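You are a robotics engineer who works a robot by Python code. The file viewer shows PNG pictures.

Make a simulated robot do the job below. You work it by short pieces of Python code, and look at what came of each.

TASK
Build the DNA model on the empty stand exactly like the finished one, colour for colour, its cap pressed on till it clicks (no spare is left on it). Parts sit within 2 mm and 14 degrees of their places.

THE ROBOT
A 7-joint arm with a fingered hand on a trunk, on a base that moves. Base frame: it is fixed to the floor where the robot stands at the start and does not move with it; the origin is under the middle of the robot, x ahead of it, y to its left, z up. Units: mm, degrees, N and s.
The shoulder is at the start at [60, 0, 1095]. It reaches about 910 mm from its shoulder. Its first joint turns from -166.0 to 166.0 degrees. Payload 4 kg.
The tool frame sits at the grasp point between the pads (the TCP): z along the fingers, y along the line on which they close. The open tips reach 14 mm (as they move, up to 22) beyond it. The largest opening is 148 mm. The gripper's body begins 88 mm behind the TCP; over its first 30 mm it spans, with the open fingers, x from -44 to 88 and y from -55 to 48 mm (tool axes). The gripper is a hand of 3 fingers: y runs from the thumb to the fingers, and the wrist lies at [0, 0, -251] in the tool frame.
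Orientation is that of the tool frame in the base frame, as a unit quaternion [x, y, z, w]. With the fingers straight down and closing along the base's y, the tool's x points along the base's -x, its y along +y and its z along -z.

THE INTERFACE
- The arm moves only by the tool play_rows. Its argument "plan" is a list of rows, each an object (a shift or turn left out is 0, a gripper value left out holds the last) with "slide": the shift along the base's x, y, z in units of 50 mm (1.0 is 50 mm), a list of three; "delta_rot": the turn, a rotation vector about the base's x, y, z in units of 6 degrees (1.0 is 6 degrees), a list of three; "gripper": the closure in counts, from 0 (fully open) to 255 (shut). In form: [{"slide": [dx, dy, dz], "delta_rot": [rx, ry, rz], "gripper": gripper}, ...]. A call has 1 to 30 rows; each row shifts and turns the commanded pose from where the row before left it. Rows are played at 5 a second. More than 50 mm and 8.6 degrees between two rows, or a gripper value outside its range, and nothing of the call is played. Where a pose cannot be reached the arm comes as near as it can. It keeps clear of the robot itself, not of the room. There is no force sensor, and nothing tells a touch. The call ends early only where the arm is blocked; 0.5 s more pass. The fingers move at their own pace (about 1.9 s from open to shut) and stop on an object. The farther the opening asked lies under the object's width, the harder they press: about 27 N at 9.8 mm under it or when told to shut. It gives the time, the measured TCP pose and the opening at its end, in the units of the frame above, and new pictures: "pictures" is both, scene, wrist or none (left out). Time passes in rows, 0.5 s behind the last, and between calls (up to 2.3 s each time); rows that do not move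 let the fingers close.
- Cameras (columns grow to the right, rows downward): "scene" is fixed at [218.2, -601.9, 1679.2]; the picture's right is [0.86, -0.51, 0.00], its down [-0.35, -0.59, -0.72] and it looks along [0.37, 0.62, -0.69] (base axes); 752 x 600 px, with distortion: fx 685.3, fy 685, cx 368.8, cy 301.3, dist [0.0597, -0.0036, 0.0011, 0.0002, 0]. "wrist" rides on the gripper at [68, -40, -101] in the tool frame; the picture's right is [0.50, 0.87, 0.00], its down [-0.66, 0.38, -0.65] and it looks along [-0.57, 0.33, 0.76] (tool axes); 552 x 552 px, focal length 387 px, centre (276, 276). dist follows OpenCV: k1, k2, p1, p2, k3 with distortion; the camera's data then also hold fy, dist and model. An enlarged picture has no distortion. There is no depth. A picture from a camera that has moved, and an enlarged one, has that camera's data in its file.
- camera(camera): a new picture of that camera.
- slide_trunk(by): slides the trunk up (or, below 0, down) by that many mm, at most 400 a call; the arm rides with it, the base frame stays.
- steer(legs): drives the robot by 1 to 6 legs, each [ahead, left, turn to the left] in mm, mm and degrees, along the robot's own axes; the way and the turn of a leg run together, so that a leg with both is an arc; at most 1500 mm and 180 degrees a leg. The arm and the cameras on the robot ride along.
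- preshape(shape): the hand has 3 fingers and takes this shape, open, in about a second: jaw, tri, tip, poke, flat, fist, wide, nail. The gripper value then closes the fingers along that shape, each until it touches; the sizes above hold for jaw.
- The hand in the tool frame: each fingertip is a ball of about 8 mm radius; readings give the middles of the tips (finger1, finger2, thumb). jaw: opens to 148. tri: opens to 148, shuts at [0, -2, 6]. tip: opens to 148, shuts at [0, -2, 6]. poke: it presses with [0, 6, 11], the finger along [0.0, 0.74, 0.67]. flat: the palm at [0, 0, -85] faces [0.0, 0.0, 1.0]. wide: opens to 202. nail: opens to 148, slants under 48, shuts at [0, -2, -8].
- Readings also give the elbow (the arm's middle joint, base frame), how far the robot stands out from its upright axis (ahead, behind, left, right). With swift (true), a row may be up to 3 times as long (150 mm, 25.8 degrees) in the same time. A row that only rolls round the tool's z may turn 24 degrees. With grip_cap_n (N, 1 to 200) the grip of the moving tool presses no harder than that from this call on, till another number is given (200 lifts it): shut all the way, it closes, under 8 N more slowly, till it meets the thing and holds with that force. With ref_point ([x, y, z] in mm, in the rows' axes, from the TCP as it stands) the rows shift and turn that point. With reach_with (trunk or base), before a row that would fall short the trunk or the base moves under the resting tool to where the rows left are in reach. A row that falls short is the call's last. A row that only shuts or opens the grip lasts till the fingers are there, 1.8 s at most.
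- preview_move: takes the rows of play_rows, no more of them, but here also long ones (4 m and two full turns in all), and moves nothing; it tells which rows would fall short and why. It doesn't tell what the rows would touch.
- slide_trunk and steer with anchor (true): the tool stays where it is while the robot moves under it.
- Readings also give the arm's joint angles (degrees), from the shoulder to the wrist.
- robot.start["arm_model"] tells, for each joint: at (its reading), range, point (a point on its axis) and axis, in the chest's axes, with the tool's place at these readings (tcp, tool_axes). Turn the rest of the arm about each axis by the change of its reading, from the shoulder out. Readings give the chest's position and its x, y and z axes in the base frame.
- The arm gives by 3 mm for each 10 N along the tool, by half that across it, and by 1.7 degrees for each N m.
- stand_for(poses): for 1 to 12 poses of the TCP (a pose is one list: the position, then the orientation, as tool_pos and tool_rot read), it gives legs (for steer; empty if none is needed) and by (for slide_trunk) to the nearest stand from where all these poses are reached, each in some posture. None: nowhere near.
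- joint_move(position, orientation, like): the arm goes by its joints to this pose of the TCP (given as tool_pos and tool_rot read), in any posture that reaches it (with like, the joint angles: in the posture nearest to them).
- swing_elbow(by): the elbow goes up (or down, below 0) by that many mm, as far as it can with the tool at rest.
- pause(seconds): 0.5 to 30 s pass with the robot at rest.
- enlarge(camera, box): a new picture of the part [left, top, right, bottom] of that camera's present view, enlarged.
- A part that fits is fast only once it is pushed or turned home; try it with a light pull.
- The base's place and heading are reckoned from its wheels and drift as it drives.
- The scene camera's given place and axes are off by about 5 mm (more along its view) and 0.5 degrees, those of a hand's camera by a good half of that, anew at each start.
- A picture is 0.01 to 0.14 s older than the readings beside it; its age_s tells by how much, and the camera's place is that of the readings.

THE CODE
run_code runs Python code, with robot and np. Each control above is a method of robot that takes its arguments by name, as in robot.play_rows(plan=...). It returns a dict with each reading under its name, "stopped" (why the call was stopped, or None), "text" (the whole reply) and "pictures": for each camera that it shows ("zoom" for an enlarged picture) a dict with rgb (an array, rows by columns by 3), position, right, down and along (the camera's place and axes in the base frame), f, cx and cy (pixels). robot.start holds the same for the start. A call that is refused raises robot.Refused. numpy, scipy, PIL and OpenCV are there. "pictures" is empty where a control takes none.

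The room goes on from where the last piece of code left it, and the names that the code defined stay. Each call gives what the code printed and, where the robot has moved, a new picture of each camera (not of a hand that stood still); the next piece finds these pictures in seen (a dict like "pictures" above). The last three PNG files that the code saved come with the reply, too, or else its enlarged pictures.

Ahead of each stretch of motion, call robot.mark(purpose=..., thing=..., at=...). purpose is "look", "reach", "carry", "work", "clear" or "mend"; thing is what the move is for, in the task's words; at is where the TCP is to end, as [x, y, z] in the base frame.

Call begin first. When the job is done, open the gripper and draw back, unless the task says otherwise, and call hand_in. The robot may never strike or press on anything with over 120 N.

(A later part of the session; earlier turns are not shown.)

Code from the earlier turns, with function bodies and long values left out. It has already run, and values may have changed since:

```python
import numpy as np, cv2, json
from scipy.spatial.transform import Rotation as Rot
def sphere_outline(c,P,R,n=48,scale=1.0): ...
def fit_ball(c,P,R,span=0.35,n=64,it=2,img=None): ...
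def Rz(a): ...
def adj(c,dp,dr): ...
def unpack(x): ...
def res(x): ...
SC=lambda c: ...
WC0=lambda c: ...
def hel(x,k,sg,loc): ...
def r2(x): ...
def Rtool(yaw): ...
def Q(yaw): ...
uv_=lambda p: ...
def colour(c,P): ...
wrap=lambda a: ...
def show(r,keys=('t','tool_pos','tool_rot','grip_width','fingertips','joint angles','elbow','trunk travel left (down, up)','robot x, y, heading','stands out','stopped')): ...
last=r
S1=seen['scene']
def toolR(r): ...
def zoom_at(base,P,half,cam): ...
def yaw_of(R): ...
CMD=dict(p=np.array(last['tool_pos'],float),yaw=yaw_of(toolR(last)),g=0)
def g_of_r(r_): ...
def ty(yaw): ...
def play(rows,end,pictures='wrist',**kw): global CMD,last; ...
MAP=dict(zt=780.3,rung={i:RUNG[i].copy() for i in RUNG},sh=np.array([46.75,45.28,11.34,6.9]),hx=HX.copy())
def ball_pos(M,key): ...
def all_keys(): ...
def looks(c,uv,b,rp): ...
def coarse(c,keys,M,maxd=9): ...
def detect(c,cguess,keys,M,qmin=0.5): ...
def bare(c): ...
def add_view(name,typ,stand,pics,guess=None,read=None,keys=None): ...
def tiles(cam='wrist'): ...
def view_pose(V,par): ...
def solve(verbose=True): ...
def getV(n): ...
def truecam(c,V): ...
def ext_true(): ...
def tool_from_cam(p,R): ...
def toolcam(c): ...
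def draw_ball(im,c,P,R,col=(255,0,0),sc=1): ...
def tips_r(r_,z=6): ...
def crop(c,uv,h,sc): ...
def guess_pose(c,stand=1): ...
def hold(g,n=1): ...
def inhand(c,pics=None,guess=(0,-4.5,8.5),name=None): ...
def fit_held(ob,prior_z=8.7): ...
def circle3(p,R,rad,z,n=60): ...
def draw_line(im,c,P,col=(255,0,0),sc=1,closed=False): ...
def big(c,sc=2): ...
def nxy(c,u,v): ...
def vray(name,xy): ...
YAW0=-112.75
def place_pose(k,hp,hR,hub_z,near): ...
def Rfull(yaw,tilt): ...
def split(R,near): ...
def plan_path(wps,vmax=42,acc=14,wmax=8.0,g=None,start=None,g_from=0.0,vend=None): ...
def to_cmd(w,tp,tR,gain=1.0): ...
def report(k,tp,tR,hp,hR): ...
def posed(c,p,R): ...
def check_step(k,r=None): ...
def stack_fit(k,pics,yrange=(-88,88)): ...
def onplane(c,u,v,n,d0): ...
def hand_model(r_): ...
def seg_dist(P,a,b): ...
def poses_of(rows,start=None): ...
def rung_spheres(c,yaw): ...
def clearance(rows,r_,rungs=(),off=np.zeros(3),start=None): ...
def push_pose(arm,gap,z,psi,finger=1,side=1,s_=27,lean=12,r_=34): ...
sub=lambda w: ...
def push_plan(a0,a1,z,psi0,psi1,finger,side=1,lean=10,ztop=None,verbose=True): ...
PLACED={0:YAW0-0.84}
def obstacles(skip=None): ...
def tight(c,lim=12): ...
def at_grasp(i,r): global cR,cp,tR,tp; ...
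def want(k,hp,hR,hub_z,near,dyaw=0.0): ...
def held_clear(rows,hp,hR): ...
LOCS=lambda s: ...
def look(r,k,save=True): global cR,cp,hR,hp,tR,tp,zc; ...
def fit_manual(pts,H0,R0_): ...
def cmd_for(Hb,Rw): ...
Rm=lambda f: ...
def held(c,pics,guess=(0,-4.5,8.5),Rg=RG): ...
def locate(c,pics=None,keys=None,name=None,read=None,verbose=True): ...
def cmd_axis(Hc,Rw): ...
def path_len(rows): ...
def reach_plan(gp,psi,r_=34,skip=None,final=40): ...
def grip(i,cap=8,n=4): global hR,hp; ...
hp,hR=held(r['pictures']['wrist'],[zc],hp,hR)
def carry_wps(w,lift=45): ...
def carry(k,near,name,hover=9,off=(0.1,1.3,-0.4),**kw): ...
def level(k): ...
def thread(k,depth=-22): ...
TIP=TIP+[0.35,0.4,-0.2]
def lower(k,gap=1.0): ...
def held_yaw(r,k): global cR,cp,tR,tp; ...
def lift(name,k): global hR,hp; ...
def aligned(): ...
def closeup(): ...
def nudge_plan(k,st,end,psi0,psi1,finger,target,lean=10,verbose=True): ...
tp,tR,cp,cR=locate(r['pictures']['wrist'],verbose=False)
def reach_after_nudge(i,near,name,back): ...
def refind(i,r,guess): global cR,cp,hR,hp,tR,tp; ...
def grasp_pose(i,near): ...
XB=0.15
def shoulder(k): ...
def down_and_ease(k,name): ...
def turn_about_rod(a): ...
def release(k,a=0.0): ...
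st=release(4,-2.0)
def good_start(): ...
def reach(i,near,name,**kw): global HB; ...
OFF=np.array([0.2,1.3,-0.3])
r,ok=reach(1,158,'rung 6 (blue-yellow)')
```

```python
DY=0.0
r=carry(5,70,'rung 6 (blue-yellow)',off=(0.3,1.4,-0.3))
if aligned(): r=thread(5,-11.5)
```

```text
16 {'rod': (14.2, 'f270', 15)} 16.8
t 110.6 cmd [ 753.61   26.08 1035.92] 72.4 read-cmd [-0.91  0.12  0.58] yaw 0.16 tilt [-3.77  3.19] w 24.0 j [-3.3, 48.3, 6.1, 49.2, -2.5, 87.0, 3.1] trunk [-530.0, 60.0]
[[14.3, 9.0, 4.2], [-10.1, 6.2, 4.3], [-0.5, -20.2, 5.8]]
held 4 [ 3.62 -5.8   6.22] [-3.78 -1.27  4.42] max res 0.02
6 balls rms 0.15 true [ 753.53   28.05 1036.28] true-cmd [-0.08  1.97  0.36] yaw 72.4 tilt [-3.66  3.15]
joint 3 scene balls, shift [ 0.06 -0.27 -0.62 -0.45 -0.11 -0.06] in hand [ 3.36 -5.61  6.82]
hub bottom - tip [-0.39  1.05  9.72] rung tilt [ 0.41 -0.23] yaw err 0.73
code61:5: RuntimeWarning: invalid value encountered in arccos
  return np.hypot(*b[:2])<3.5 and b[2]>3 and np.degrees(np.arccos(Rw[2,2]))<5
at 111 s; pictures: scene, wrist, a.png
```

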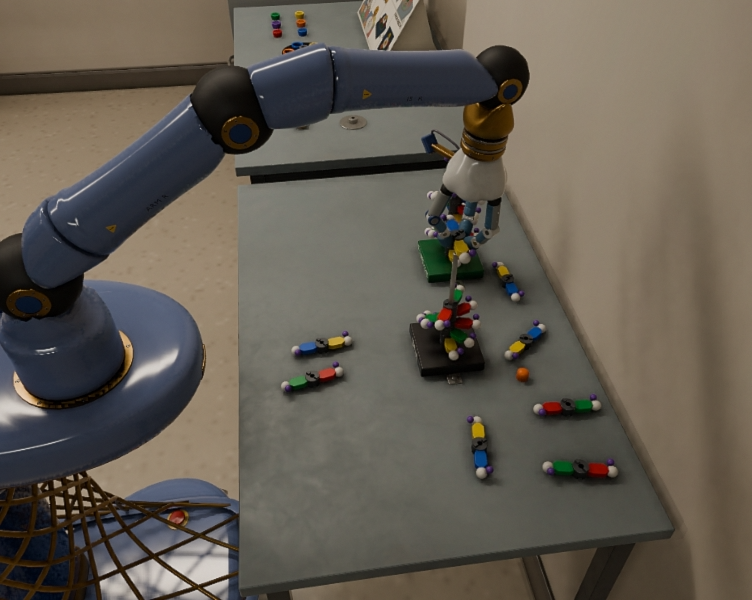

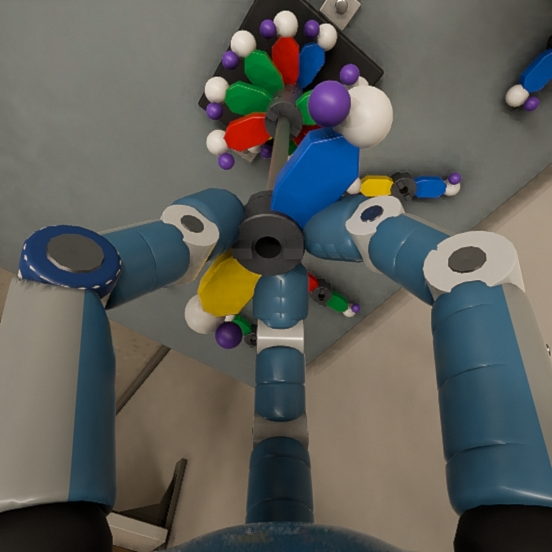

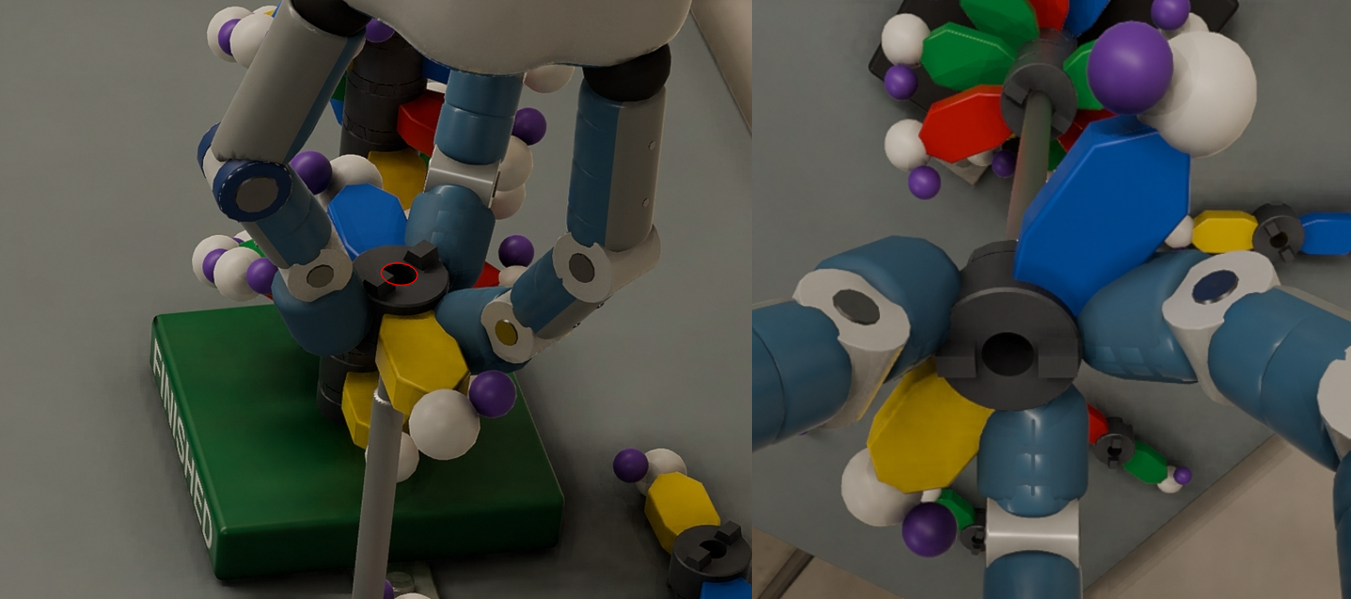

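```python
def ortho(R):
    U,_,Vt=np.linalg.svd(R);return U@Vt
def camR(c): return ortho(np.array([c['right'],c['down'],c['along']],float))
hR=ortho(hR);tR=ortho(tR)
def tilt_of(Rw): return np.degrees(np.hypot(*Rw[:2,2]))
def aligned():
    Rw=tR@hR;b=tp+tR@hp-8.5*Rw[:,2]-TIP
    return np.hypot(*b[:2])<3.5 and b[2]>3 and tilt_of(Rw)<5
def on_tip():
    Rw=tR@hR;b=tp+tR@hp-8.5*Rw[:,2]-TIP
    return np.hypot(*b[:2])<1.8 and b[2]<-8.5 and tilt_of(Rw)<4
def shoulder(k):
    Rl=level(k);b=(tp+tR@hp-8.5*(tR@hR)[:,2]-TIP)[2]
    rows,end=plan_path([cmd_for(TIP+[0,0,b-1.5],Rl),cmd_for(TIP+[0,0,-20.5],Rl)],vmax=2.8,wmax=2,acc=2.8,vend=2.8)
    r=play(rows,end);print(len(rows),r['fingertips']);look(r,k)
    Rw=tR@hR;b=tp+tR@hp-8.5*Rw[:,2]-TIP
    return b[2]<-18.3 and tilt_of(Rw)<4
DY=0.5
r=thread(5,-11.5)
if on_tip() and shoulder(5): e=down_and_ease(5,'rung 6 (blue-yellow)')
```

```text
t 112.0 cmd [ 753.87   25.07 1014.75] 72.2 read-cmd [-0.37  2.33 -0.35] yaw -0.19 tilt [-2.93  3.25] w 24.0 j [-2.9, 48.1, 6.2, 53.3, -2.2, 82.5, 3.3] trunk [-530.0, 60.0]
5 [[14.3, 9.0, 4.2], [-10.1, 6.2, 4.3], [-0.5, -20.2, 5.8]]
held 4 [ 3.58 -5.95  6.08] [-2.58 -1.74  4.58] max res 0.07
7 balls rms 0.15 true [ 754.35   27.45 1014.68] true-cmd [ 0.48  2.38 -0.08] yaw 71.92 tilt [-2.98  3.3 ]
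joint 3 scene balls, shift [ 0.16 -0.22 -0.52 -0.36 -0.67 -0.02] in hand [ 3.4  -5.7   6.58]
hub bottom - tip [  0.48   0.59 -11.67] rung tilt [ 0.5  -0.41] yaw err 0.15
t 113.1 cmd [ 753.29   24.61 1006.01] 72.6 read-cmd [-1.09  2.09  0.49] yaw -0.12 tilt [-2.65  3.03] w 24.0 j [-2.8, 47.7, 6.2, 55.6, -2.3, 80.2, 2.8] trunk [-530.0, 60.0]
4 [[14.3, 9.0, 4.2], [-10.1, 6.2, 4.3], [-0.5, -20.2, 5.8]]
held 4 [ 3.69 -5.76  6.2 ] [-3.4  -1.33  4.47] max res 0.04
6 balls rms 0.06 true [ 753.52   27.07 1006.  ] true-cmd [ 0.23  2.46 -0.01] yaw 72.47 tilt [-2.63  3.06]
joint 3 scene balls, shift [ 0.02 -0.26 -0.62 -0.42  0.2  -0.1 ] in hand [ 3.43 -5.62  6.79]
hub bottom - tip [ -0.22   0.14 -20.62] rung tilt [ 0.08 -0.25] yaw err 0.7
t 114.9 cmd [753.48  24.51 935.85] 72.4 read-cmd [-0.48  0.39  0.05] yaw 0.2 tilt [-2.65  2.45] w 24.0 j [-3.1, 51.0, 5.6, 62.2, -2.9, 70.1, 3.1] trunk [-530.0, 60.0]
7 [[14.3, 9.0, 4.2], [-8.6, 6.2, 3.7], [-0.5, -20.2, 5.8]]
t 115.6 cmd [753.48  24.51 935.85] 72.4 read-cmd [-0.58  0.49  0.25] yaw 0.2 tilt [-2.65  2.45] w 23.8 j [-3.1, 50.9, 5.6, 62.3, -2.9, 70.1, 3.1] trunk [-530.0, 60.0]
[[15.6, 9.0, 5.8], [-11.0, 6.5, 5.0], [0.0, -21.8, 6.7]]
7 balls rms 0.13 true [753.97  26.58 935.66] true-cmd [ 0.49  2.07 -0.19] yaw 72.48 tilt [-2.5   2.41]
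7 balls; over seat 24.8 xy [ 0.24 -0.26] tilt [0.2  0.57] yaw err 1.38
at 116 s; pictures: scene, wrist, a.png
```

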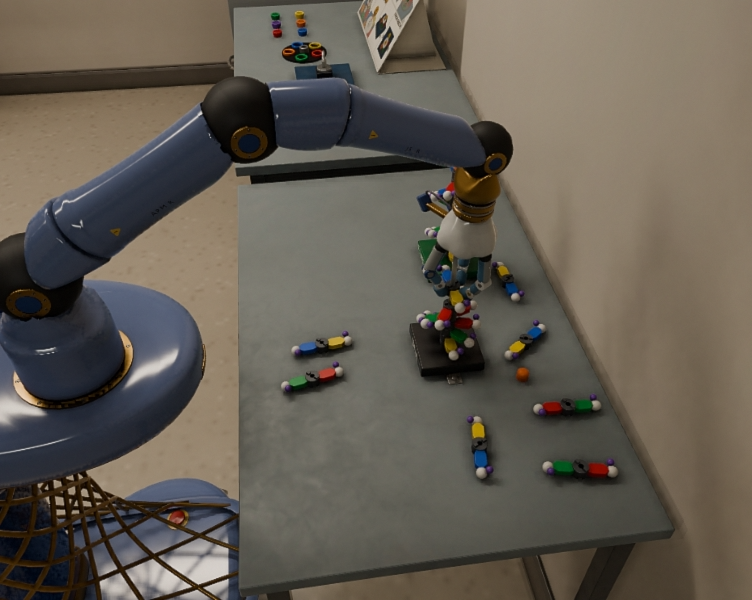

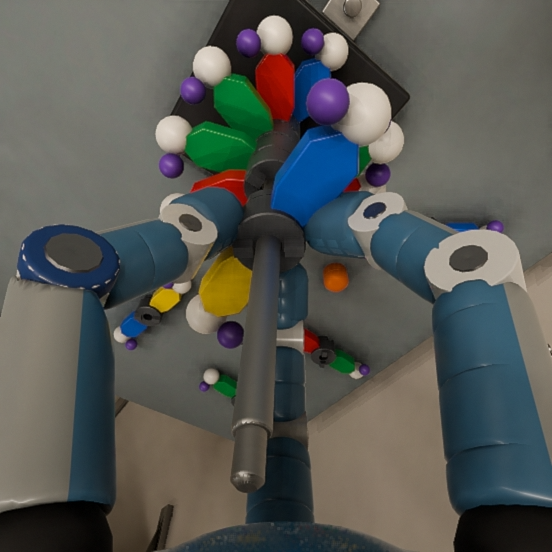

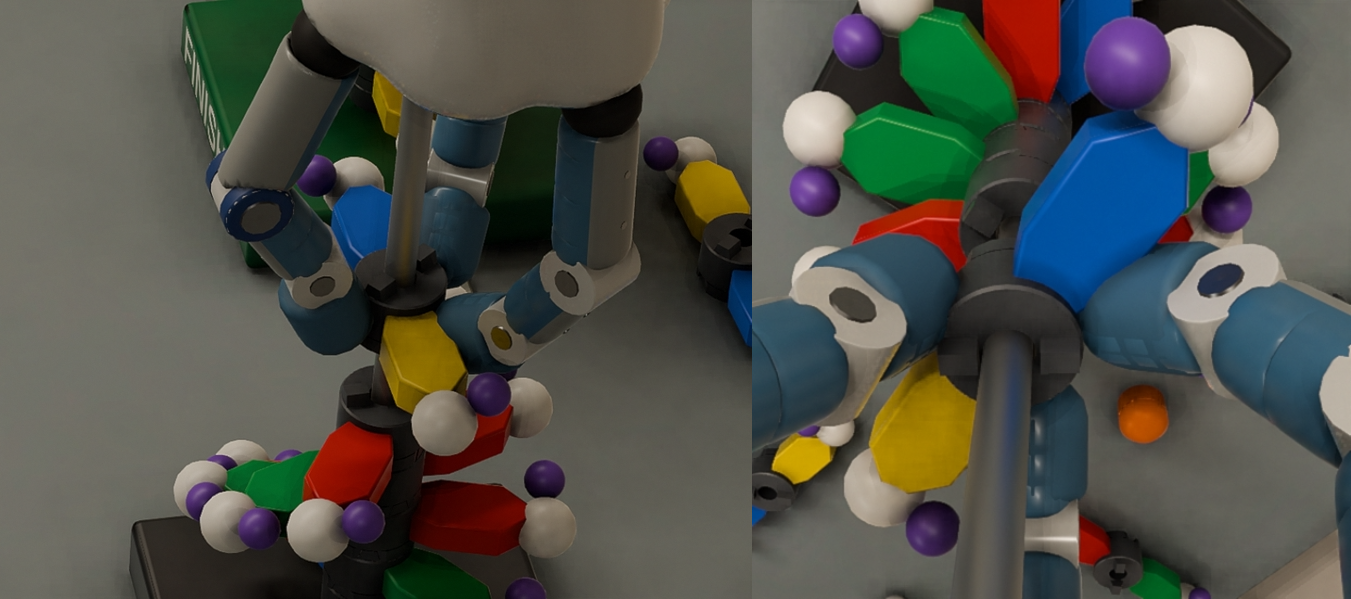

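```python
st=release(5,0)
```

```text
t 117.1 cmd [753.48  24.51 935.85] 72.4 read-cmd [-0.38  0.29  0.25] yaw 0.2 tilt [-2.65  2.45] w 51.6 j [-3.1, 50.9, 5.6, 62.2, -2.9, 70.1, 3.1] trunk [-530.0, 60.0]
[[28.5, 16.8, 5.7], [-29.3, 16.5, 6.2], [-0.2, -34.7, 5.8]]
10 balls rms 0.14 true [754.24  26.48 935.68] true-cmd [ 0.76  1.97 -0.17] yaw 72.44 tilt [-2.49  2.42]
step 5: 7 balls, dz -0.31 mm, dyaw 2.69 deg, dxy [0.21 0.07] rms 0.1
at 117 s; pictures: scene, wrist, a.png
```

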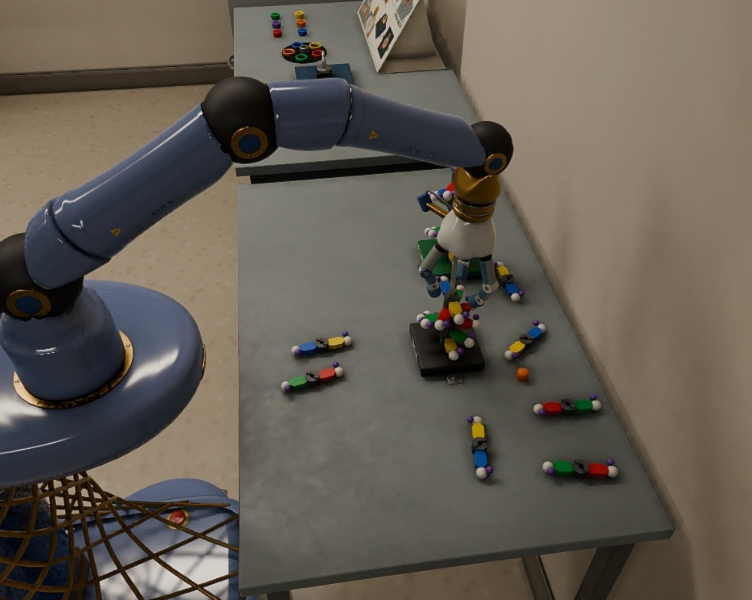

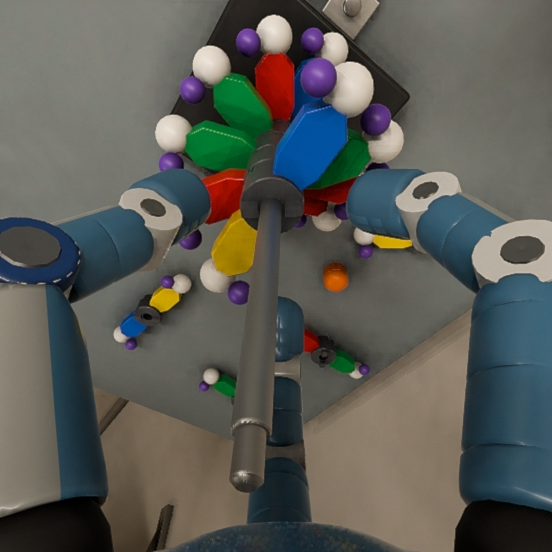

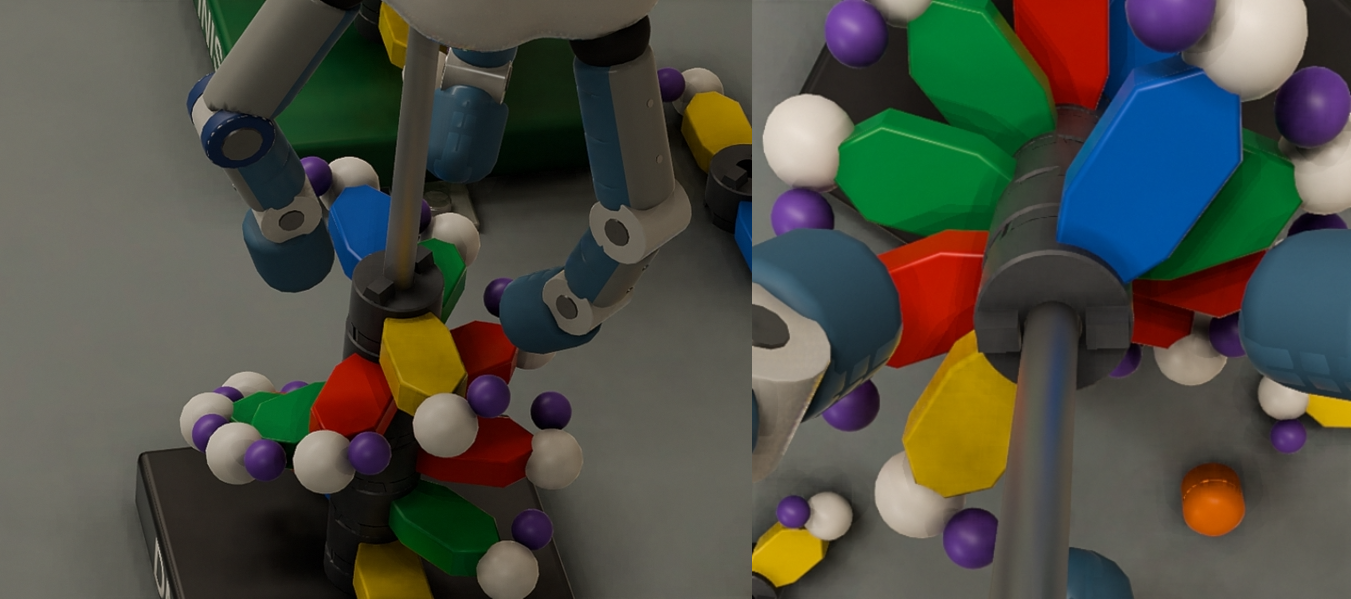

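```python
PLACED[5]=YAW0+180+st[1]
OFF=np.array([0.2,1.5,0.1])
r,ok=reach(5,169,'rung 7 (green-red)');print(ok)
if ok:
    r=grip(5,10,3);print(lift('rung 7 (green-red)',6))
```

```text
18 rows 338 mm {'rod': (9.9, 'palm', 0), 'table': (0.2, 'f30', 17), 'k5': (8.5, 'f150', 0)}
t 121.1 cmd [517.14  91.55 796.45] 168.9 read-cmd [0.16 1.45 0.15] yaw 0.15 tilt [0.13 0.1 ] w 51.6 j [6.1, 35.4, 14.4, 131.3, -30.9, 16.2, -65.7] trunk [-530.0, 60.0]
6 balls rms 0.06 true [517.63  94.11 796.29] true-cmd [ 0.49  2.56 -0.16] yaw 169.04 tilt [ 0.17 -0.  ]
hub in tool [ 0.26 -5.6   7.44] yaw 0.1
True
t 122.8 cmd [517.14  91.55 796.45] 168.9 read-cmd [-0.04  1.45  0.35] yaw 0.04 tilt [0.13 0.1 ] w 24.5 j [6.0, 35.3, 14.3, 131.3, -30.9, 16.2, -65.6] trunk [-530.0, 60.0]
[[11.6, 10.9, 3.5], [-12.2, 9.9, 2.7], [-0.1, -20.4, 5.5]]
held 4 [ 0.07 -2.9   5.66] [-5.12 -0.6   1.55] max res 0.1
[[11.9, -13.6, 1.1], [-11.9, -13.3, 1.7], [-0.7, 17.4, 1.7]]
t 124.0 cmd [519.08  91.05 820.45] 168.9 read-cmd [-1.08  0.45 -1.15] yaw 0.04 tilt [ 0.11 -0.01] w 24.4 j [9.7, 31.6, 18.4, 131.4, -28.5, 20.3, -68.1] trunk [-530.0, 60.0]
[[11.9, 10.1, 3.9], [-12.2, 9.9, 2.7], [-0.1, -20.4, 5.5]]
held 4 [-0.38 -2.55  6.73] [-4.93 -2.6   0.03] max res 0.01
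[[12.2, -12.9, 2.3], [-12.0, -12.7, 2.4], [0.2, 17.7, 2.8]]
True
at 124 s; pictures: scene, wrist, a.png
```

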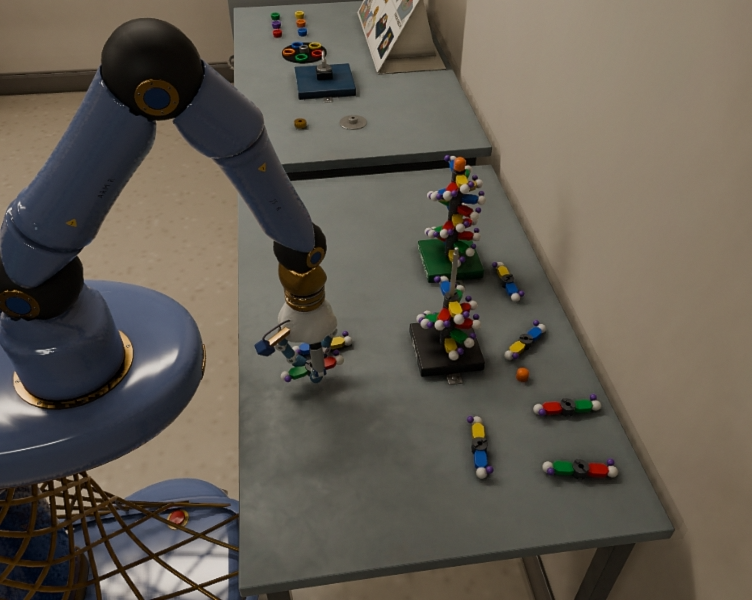

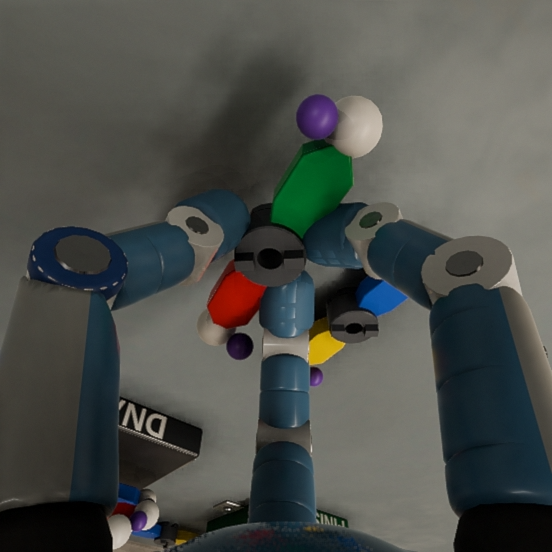

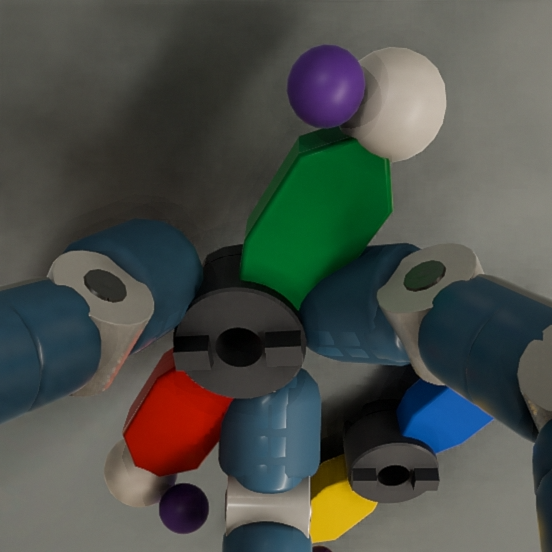

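```python
DY=1.7
r=carry(6,103,'rung 7 (green-red)',off=(0.3,1.9,0))
passed=False
if aligned():
    r=thread(6,-11.5)
    passed=on_tip() and shoulder(6)
print(passed)
```

```text
14 {} 16.8
t 127.3 cmd [ 751.79   31.27 1035.8 ] 105.0 read-cmd [-0.09  1.53 -1.4 ] yaw -0.04 tilt [-5.23  1.27] w 24.4 j [-1.3, 49.3, 14.4, 48.4, -10.6, 88.8, -25.1] trunk [-530.0, 60.0]
[[11.3, 9.6, 3.1], [-13.3, 10.0, 3.2], [-0.8, -21.1, 5.7]]
held 4 [-0.68 -3.78  5.63] [-5.13  1.11 -3.06] max res 0.1
7 balls rms 0.11 true [ 751.98   33.54 1035.65] true-cmd [ 0.19  2.28 -0.16] yaw 104.85 tilt [-5.26  1.27]
joint 3 scene balls, shift [ 0.43 -0.46 -1.12 -0.48 -0.59 -0.18] in hand [-1.29 -3.39  6.69]
hub bottom - tip [-0.67 -0.23  8.91] rung tilt [ 0.07 -3.31] yaw err 4.47
t 128.6 cmd [ 752.55   32.18 1015.28] 102.1 read-cmd [ 0.45  2.12 -0.28] yaw 0.31 tilt [-5.33 -1.88] w 24.4 j [-3.0, 48.8, 12.7, 52.6, -12.3, 84.5, -20.8] trunk [-530.0, 60.0]
5 [[11.3, 9.6, 3.1], [-13.3, 10.0, 3.2], [-0.8, -21.1, 5.7]]
held 4 [-1.   -3.77  5.89] [-4.49  0.75 -2.99] max res 0.03
7 balls rms 0.09 true [ 753.08   34.79 1016.01] true-cmd [0.53 2.61 0.72] yaw 102.22 tilt [-5.36 -1.86]
joint 3 scene balls, shift [ 0.31 -0.26 -0.76  0.12 -1.05  0.  ] in hand [-1.31 -3.44  6.63]
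hub bottom - tip [  0.27   0.29 -10.55] rung tilt [ 0.13 -0.05] yaw err 1.91
t 129.8 cmd [ 752.26   31.89 1005.34] 101.9 read-cmd [0.84 1.01 0.46] yaw -0.05 tilt [-5.34 -1.85] w 24.1 j [-2.9, 49.1, 12.5, 53.9, -12.3, 82.9, -20.2] trunk [-530.0, 60.0]
4 [[11.3, 9.6, 3.1], [-13.3, 10.0, 3.2], [-0.8, -21.1, 5.7]]
held 4 [-0.65 -3.85  5.58] [-4.8   1.75 -3.09] max res 0.07
8 balls rms 0.12 true [ 753.21   34.43 1005.61] true-cmd [0.96 2.55 0.28] yaw 101.68 tilt [-5.38 -1.83]
joint 2 scene balls, shift [ 0.43 -0.67 -1.43 -0.61 -0.6  -0.14] in hand [-1.38 -3.43  6.98]
hub bottom - tip [  0.32  -0.06 -21.29] rung tilt [ 0.51 -0.36] yaw err 1.28
True
at 130 s; pictures: scene, wrist, a.png
```

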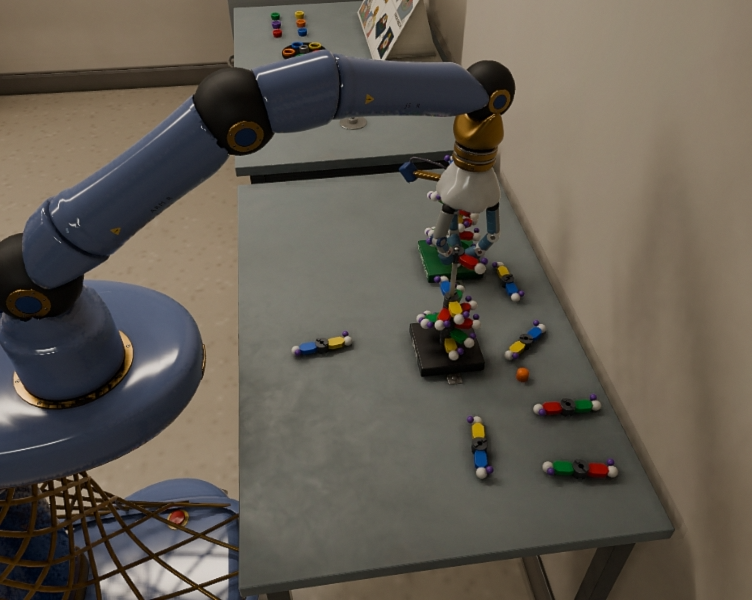

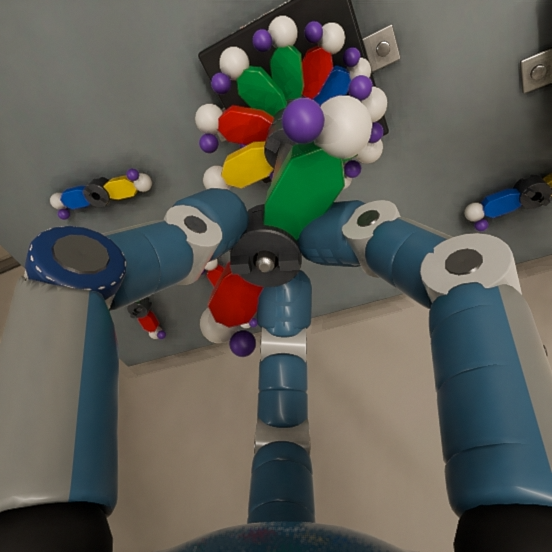

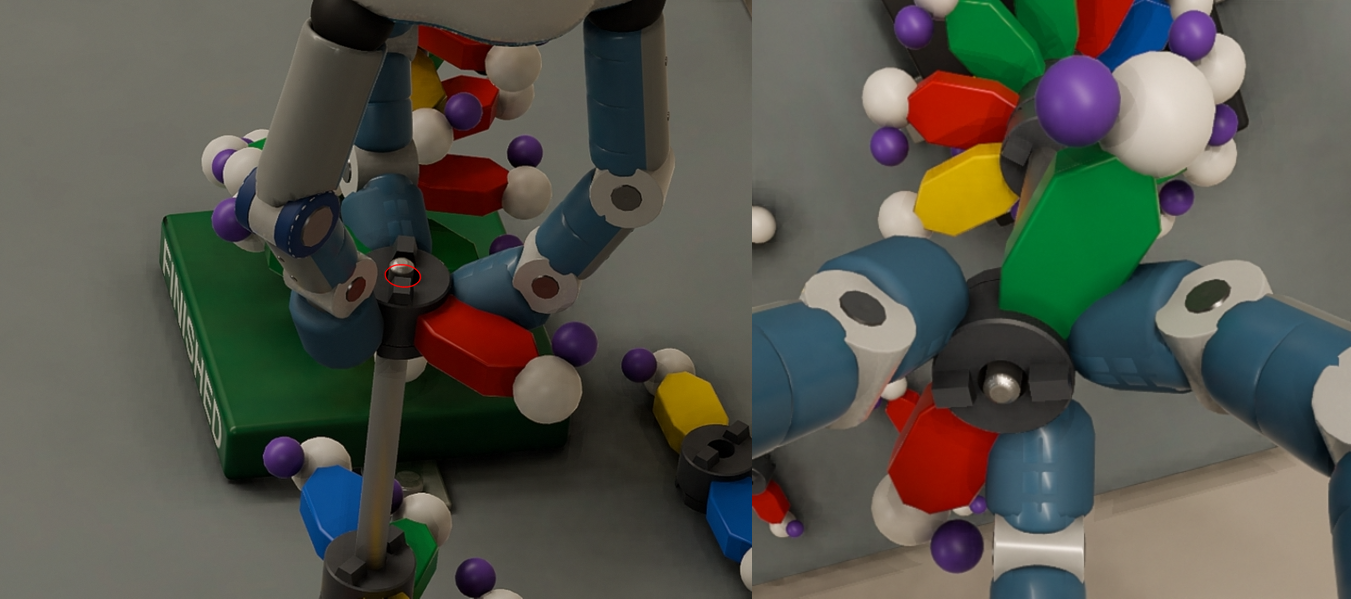

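```python
def seat(k,name,gap):
    Rw=tR@hR;dr=Rot.from_matrix(level(k)@Rw.T).as_rotvec();Rh=Rot.from_rotvec(dr*[0.5,0.5,1]).as_matrix()@Rw
    z=MAP['hx'][2]+17*k+gap;w=cmd_axis(np.r_[TIP[:2],z],Rh)
    rows,end=plan_path([w],vmax=18,acc=7,vend=3);o=tp-CMD['p']
    print(len(rows),tight(clearance([{}],18,obstacles(),o,end)),tight(clearance([{}],34,obstacles(),o,end)))
    robot.mark(purpose='carry',thing=name,at=[float(v) for v in end['p']])
    r=play(rows,end);print(r['fingertips']);return held_yaw(r,k)
DY=2.3
e=seat(6,'rung 7 (green-red)',2.2)
```

```text
8 {'rod': (2.8, 'f270', 0), 'k5': (3.8, 'f30', 0)} {'rod': (3.8, 'palm', 0), 'k5': (0.6, 'f30', 0)}
t 131.7 cmd [751.79  32.09 929.56] 102.9 read-cmd [-0.39  0.61 -0.06] yaw 0.01 tilt [-4.98 -2.03] w 24.9 j [-2.7, 52.3, 11.8, 61.7, -13.1, 71.7, -19.8] trunk [-530.0, 60.0]
[[11.3, 9.6, 3.1], [-13.3, 10.0, 3.2], [-0.4, -20.0, 5.6]]
8 balls rms 0.1 true [752.45  33.98 929.28] true-cmd [ 0.67  1.89 -0.27] yaw 102.72 tilt [-4.99 -2.11]
5 balls; over seat 2.2 xy [-0.04 -0.04] tilt [ 0.37 -0.67] yaw err 3.05
at 132 s; pictures: scene, wrist, a.png
```

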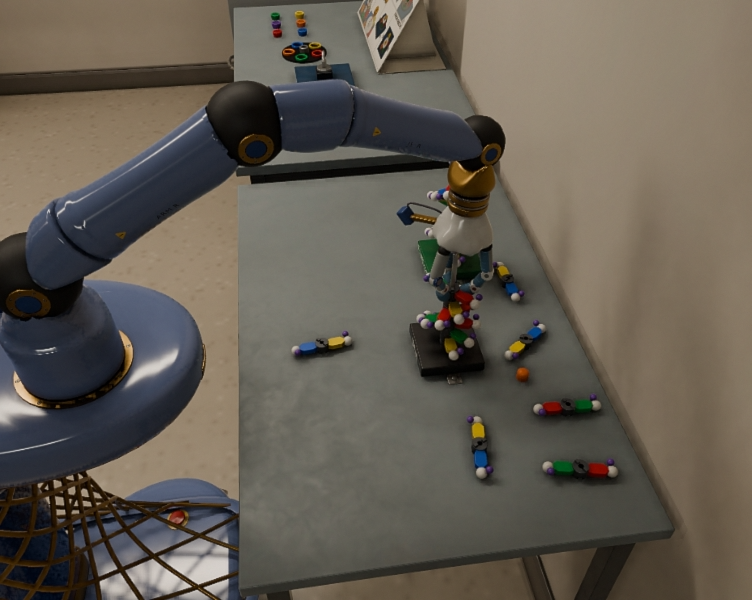

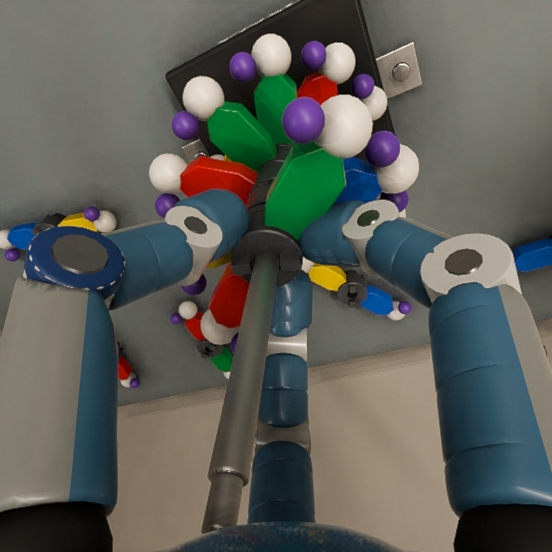

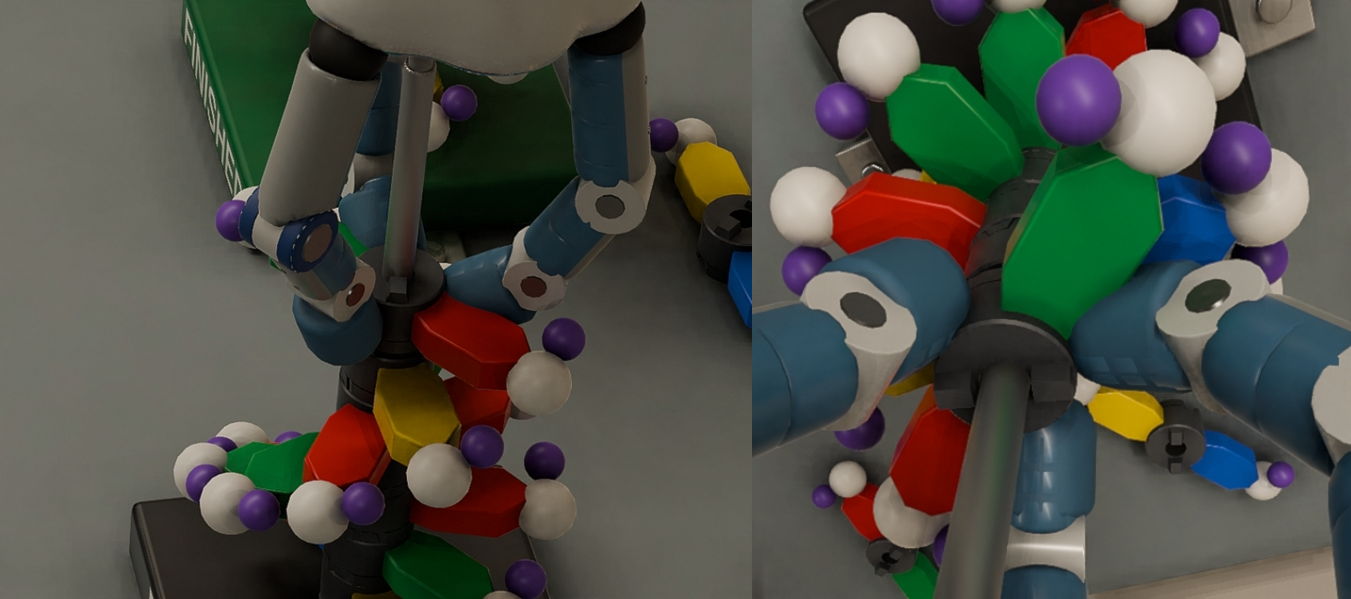

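```python
def let_go(k,name,r_=29.5):
    robot.mark(purpose='clear',thing=name,at=[float(v) for v in CMD['p']])
    r=play([{},{},{'gripper':int(g_of_r(r_))}],dict(CMD,g=g_of_r(r_)),grip_cap_n=1);print(r['fingertips'])
    return check_step(k,r)
st=let_go(6,'rung 7 (green-red)')
```

```text
t 133.6 cmd [751.79  32.09 929.56] 102.9 read-cmd [-1.09  0.91  0.04] yaw -0.05 tilt [-4.97 -2.19] w 44.5 j [-2.6, 52.2, 11.8, 61.7, -13.1, 71.8, -19.9] trunk [-530.0, 60.0]
[[25.7, 15.1, 6.1], [-27.2, 15.1, 5.9], [0.1, -29.1, 6.5]]
7 balls rms 0.19 true [751.77  33.09 929.54] true-cmd [-0.02  1.   -0.02] yaw 102.73 tilt [-4.99 -2.15]
step 6: 5 balls, dz -0.37 mm, dyaw 1.30 deg, dxy [-0.53 -0.11] rms 0.22
at 134 s; pictures: scene, wrist, a.png
```

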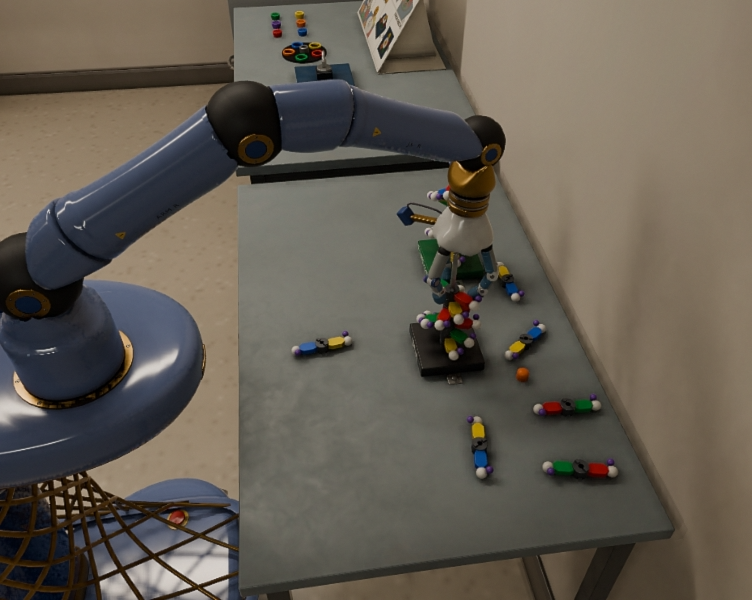

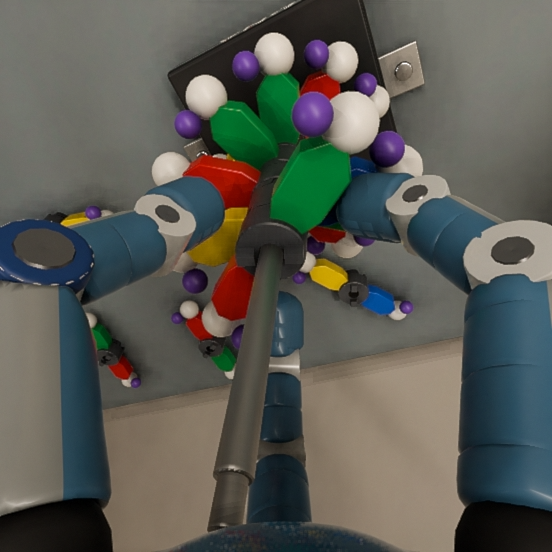

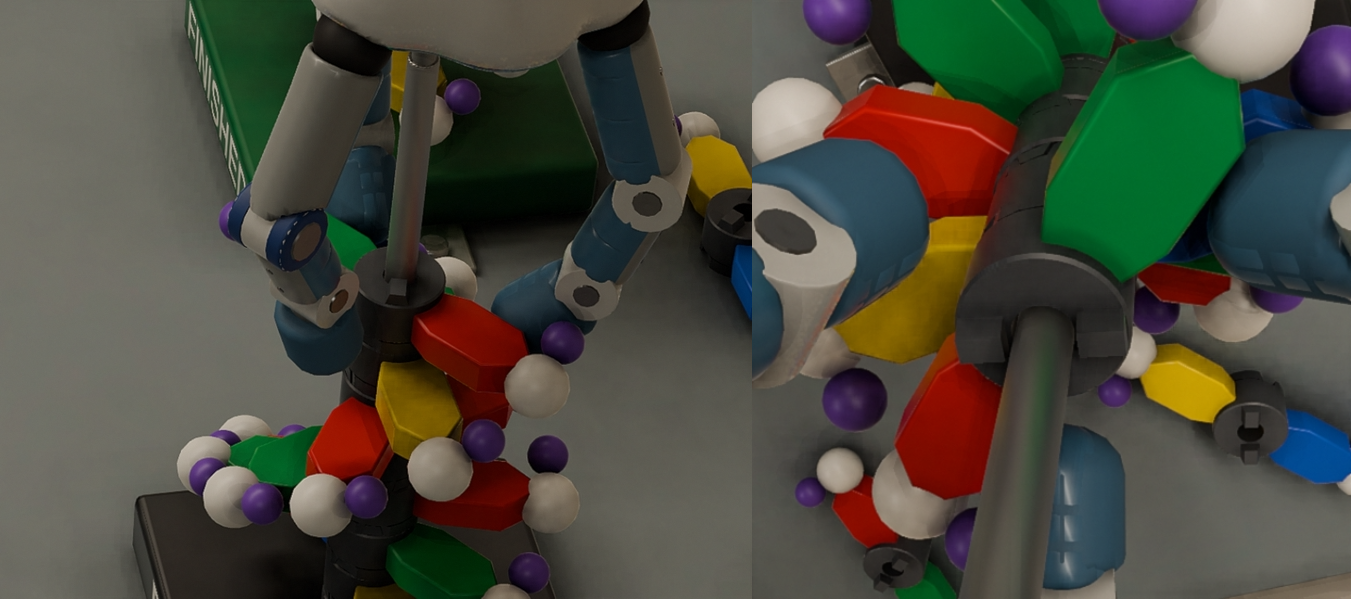

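```python
PLACED[6]=YAW0+216+st[1]
def reach_plan(gp,psi,r_=34,skip=None,final=40,r_now=29.5,gopen=None):
    """rise off the stack, then the shortest of a few ways to the grasp pose that clears everything"""
    p0,y0,t0=CMD['p'],CMD['yaw'],CMD['tilt'];cands=[]
    u=(gp-p0)[:2];L=np.linalg.norm(u);u/=L
    first=[(p0+ty(y0)*1.0+[0,0,8],y0,t0),(p0+ty(y0)*1.0+[0,0,24],y0,t0)]
    def tail(pa,ya):
        d=(gp-pa)[:2];out=[]
        for f,h in ((0.7,0.62),(0.9,0.7)):
            mid=np.r_[pa[:2]+d*f,max(gp[2]+final+35,gp[2]+(pa[2]-gp[2])*h)]
            out.append([(mid,ya+0.7*(psi-ya)),(gp+[0,0,final],psi),(gp,psi)])
        return out
    for az in (90,210,330):
        for fy in (0,0.15,0.3):
            for up in (32,45):
                ya=y0+fy*(psi-y0);a=np.radians(0.5*(y0+ya)-az);pa=np.r_[TIP[:2]-OFF[:2]-85*np.array([np.cos(a),np.sin(a)]),p0[2]+up]
                cands+=[first+[(pa,ya,t0*0.4)]+t for t in tail(pa,ya)]
    zt_=max(TIP[2]+28,p0[2]+36)
    pa=np.r_[p0[:2]+u*5,zt_-4];pb=np.r_[p0[:2]+u*45,zt_+6];pc=np.r_[p0[:2]+u*min(105,L*0.75),zt_-10]
    cands+=[first[:1]+[(pa,y0+0.03*(psi-y0),t0*0.7),(pb,y0+0.25*(psi-y0),t0*0.2),(pc,y0+0.5*(psi-y0))]+t for t in tail(pc,y0+0.5*(psi-y0))]
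    out=[]
    for w in cands:
        rows,end=plan_path(w,acc=11,vend=7,g=g_of_r(gopen or r_),g_from=0.3);out.append((path_len(rows)+12*len(rows),rows,end))
    c0=clearance([{}],r_now,obstacles(skip),OFF)
    for cost,rows,end in sorted(out,key=lambda o:o[0]):
        n=int(np.ceil(0.3*len(rows)));c=clearance(rows[:n+1],r_now,obstacles(skip),OFF)
        p,R=poses_of(rows[:n])[-1];y,t=split(R,y0);c2=clearance(rows[n:],r_,obstacles(skip),OFF,dict(p=p,yaw=y,tilt=t))
        if all(v[0]>=min(7,c0[k][0]-0.7) for k,v in c.items() if k!='table') and all(v[0]>=7 for k,v in c2.items() if k!='table'):
            print(len(rows),'rows',round(path_len(rows)),'mm',tight(c,12),tight(c2,15));return rows,end
    raise RuntimeError('no clear way')
OFF=np.array([0.2,1.9,-0.2])
r,ok=reach(10,57,'rung 8 (yellow-blue)');print(ok)
if ok:
    r=grip(10,10,3);print(lift('rung 8 (yellow-blue)',7))
```

```text
14 rows 372 mm {'rod': (5.4, 'palm', 0), 'k5': (4.9, 'f30', 0), 'k6': (-0.1, 'f150', 0)} {'table': (0.2, 'f30', 8)}
t 136.9 cmd [ 676.34 -165.22  796.75] 56.5 read-cmd [ 0.56  0.22 -0.35] yaw 0.04 tilt [0. 0.] w 52.9 j [14.7, 63.1, 2.5, 64.4, -2.7, 52.7, -0.5] trunk [-530.0, 60.0]
6 balls rms 0.06 true [ 676.63 -163.36  796.18] true-cmd [ 0.29  1.87 -0.56] yaw 56.44 tilt [-0.08  0.07]
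hub in tool [ 0.12 -4.58  7.35] yaw -0.08
True
t 138.8 cmd [ 676.34 -165.22  796.75] 56.5 read-cmd [ 0.76  0.22 -0.25] yaw 0.04 tilt [0. 0.] w 25.9 j [14.7, 63.0, 2.5, 64.5, -2.7, 52.6, -0.5] trunk [-530.0, 60.0]
[[10.3, 8.5, 3.3], [-12.4, 9.0, 2.3], [0.0, -22.2, 6.0]]
held 4 [-0.55 -4.4   6.15] [-5.43  0.49 -0.64] max res 0.03
[[10.7, -13.2, 1.5], [-12.0, -13.6, 2.7], [0.8, 17.7, 1.8]]
t 140.1 cmd [ 677.03 -163.35  820.75] 56.5 read-cmd [ 0.17  1.25 -0.65] yaw 0.04 tilt [0. 0.] w 24.2 j [14.5, 60.3, 2.5, 65.3, -2.6, 54.5, -0.4] trunk [-530.0, 60.0]
[[11.6, 8.3, 4.6], [-12.2, 9.2, 3.4], [0.0, -22.2, 6.0]]
held 4 [-0.71 -4.62  6.67] [-4.53  0.81 -1.95] max res 0.05
[[11.9, -13.4, 0.9], [-11.9, -13.6, 2.3], [1.3, 17.4, 2.0]]
True
at 140 s; pictures: scene, wrist, a.png
```

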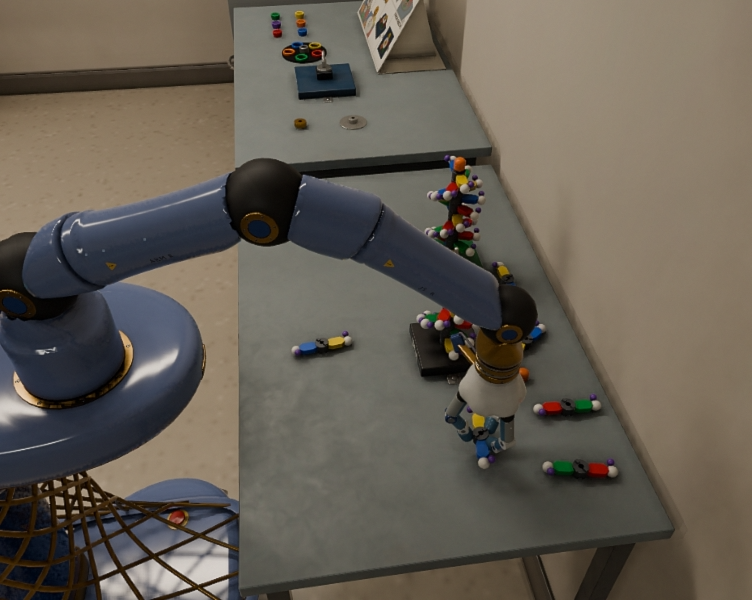

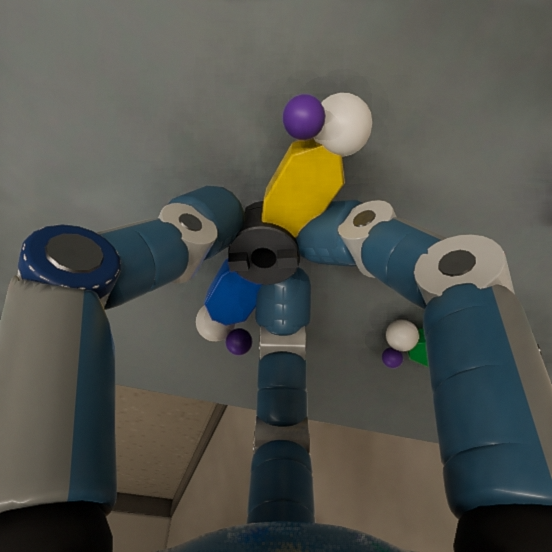

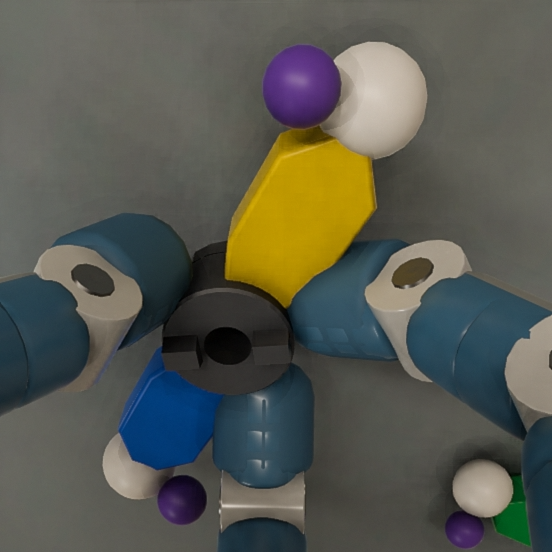

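```python
DY=1.0
def recheck(k):
    zs=truecam(zoom_at(S1,np.r_[TIP[:2],MAP['hx'][2]+17*k],48,'scene'),getV('S'))
    return stack_fit(k,[zs,posed(last['pictures']['wrist'],cp,cR)],(-8,10))
def carry_and_thread(k,near,name,off):
    r=carry(k,near,name,off=off);s_=recheck(k-1)
    if not(aligned() and abs(s_[0])<1.2): return False
    r=thread(k,-11.5)
    return on_tip() and shoulder(k)
passed=carry_and_thread(7,138,'rung 8 (yellow-blue)',(0.2,1.9,0));print(passed)
if passed: e=seat(7,'rung 8 (yellow-blue)',1.8)
```

```text
16 {'rod': (14.4, 'f270', 15)} 16.7
t 143.7 cmd [ 751.71   34.75 1035.58] 138.3 read-cmd [-1.01 -0.45  0.82] yaw -0.04 tilt [-2.38 -4.  ] w 25.4 j [-0.1, 44.8, 19.0, 57.3, -17.7, 81.7, -53.4] trunk [-530.0, 60.0]
[[12.2, 6.9, 3.9], [-13.7, 9.5, 4.5], [0.1, -22.3, 5.1]]
held 4 [-1.41 -4.4   6.87] [-3.73  1.06 -3.45] max res 0.09
9 balls rms 0.14 true [ 751.75   35.92 1036.55] true-cmd [0.05 1.17 0.97] yaw 138.14 tilt [-2.34 -3.95]
joint 3 scene balls, shift [-0.16 -0.01  0.33 -0.46  0.43 -0.05] in hand [-1.3  -4.54  6.55]
hub bottom - tip [ 0.15 -1.18 10.1 ] rung tilt [1.18 0.88] yaw err 2.23
step 6: 5 balls, dz -0.45 mm, dyaw 1.21 deg, dxy [-0.34 -0.16] rms 0.06
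t 145.1 cmd [ 751.35   35.66 1014.1 ] 137.0 read-cmd [ 0.35  0.34 -0.7 ] yaw 0.13 tilt [-1.45 -3.37] w 25.4 j [0.6, 44.7, 18.9, 61.5, -17.1, 76.9, -52.0] trunk [-530.0, 60.0]
5 [[12.2, 6.9, 3.9], [-13.7, 9.5, 4.5], [0.1, -22.3, 5.1]]
held 4 [-1.38 -4.54  6.64] [-2.87  0.93 -3.48] max res 0.04
6 balls rms 0.06 true [ 751.42   36.77 1013.77] true-cmd [ 0.08  1.11 -0.33] yaw 137.1 tilt [-1.29 -3.22]
joint 3 scene balls, shift [-0.19  0.03  0.47 -0.02  0.44  0.08] in hand [-1.23 -4.67  6.18]
hub bottom - tip [ -0.17  -0.18 -12.41] rung tilt [0.55 0.47] yaw err 1.38
t 146.0 cmd [ 751.41   35.7  1006.08] 136.7 read-cmd [0.79 1.1  4.12] yaw 0.05 tilt [-0.38 -2.81] w 26.1 j [1.2, 44.2, 19.1, 63.1, -16.6, 74.9, -51.6] trunk [-530.0, 60.0]
3 [[9.9, 6.9, 3.1], [-13.2, 8.0, 3.9], [0.1, -22.3, 5.1]]
held 4 [-1.88 -5.09  4.69] [-0.59  3.82 -3.23] max res 0.05
6 balls rms 0.11 true [ 752.59   38.   1010.86] true-cmd [1.18 2.3  4.79] yaw 136.59 tilt [-0.45 -2.82]
joint 3 scene balls, shift [ 0.08 -0.02 -0.38  0.38 -0.3  -0.09] in hand [-1.95 -5.03  5.07]
hub bottom - tip [  1.02   0.56 -14.23] rung tilt [ 2.6  -0.55] yaw err 0.36
False
at 146 s; pictures: scene, wrist, a.png
```

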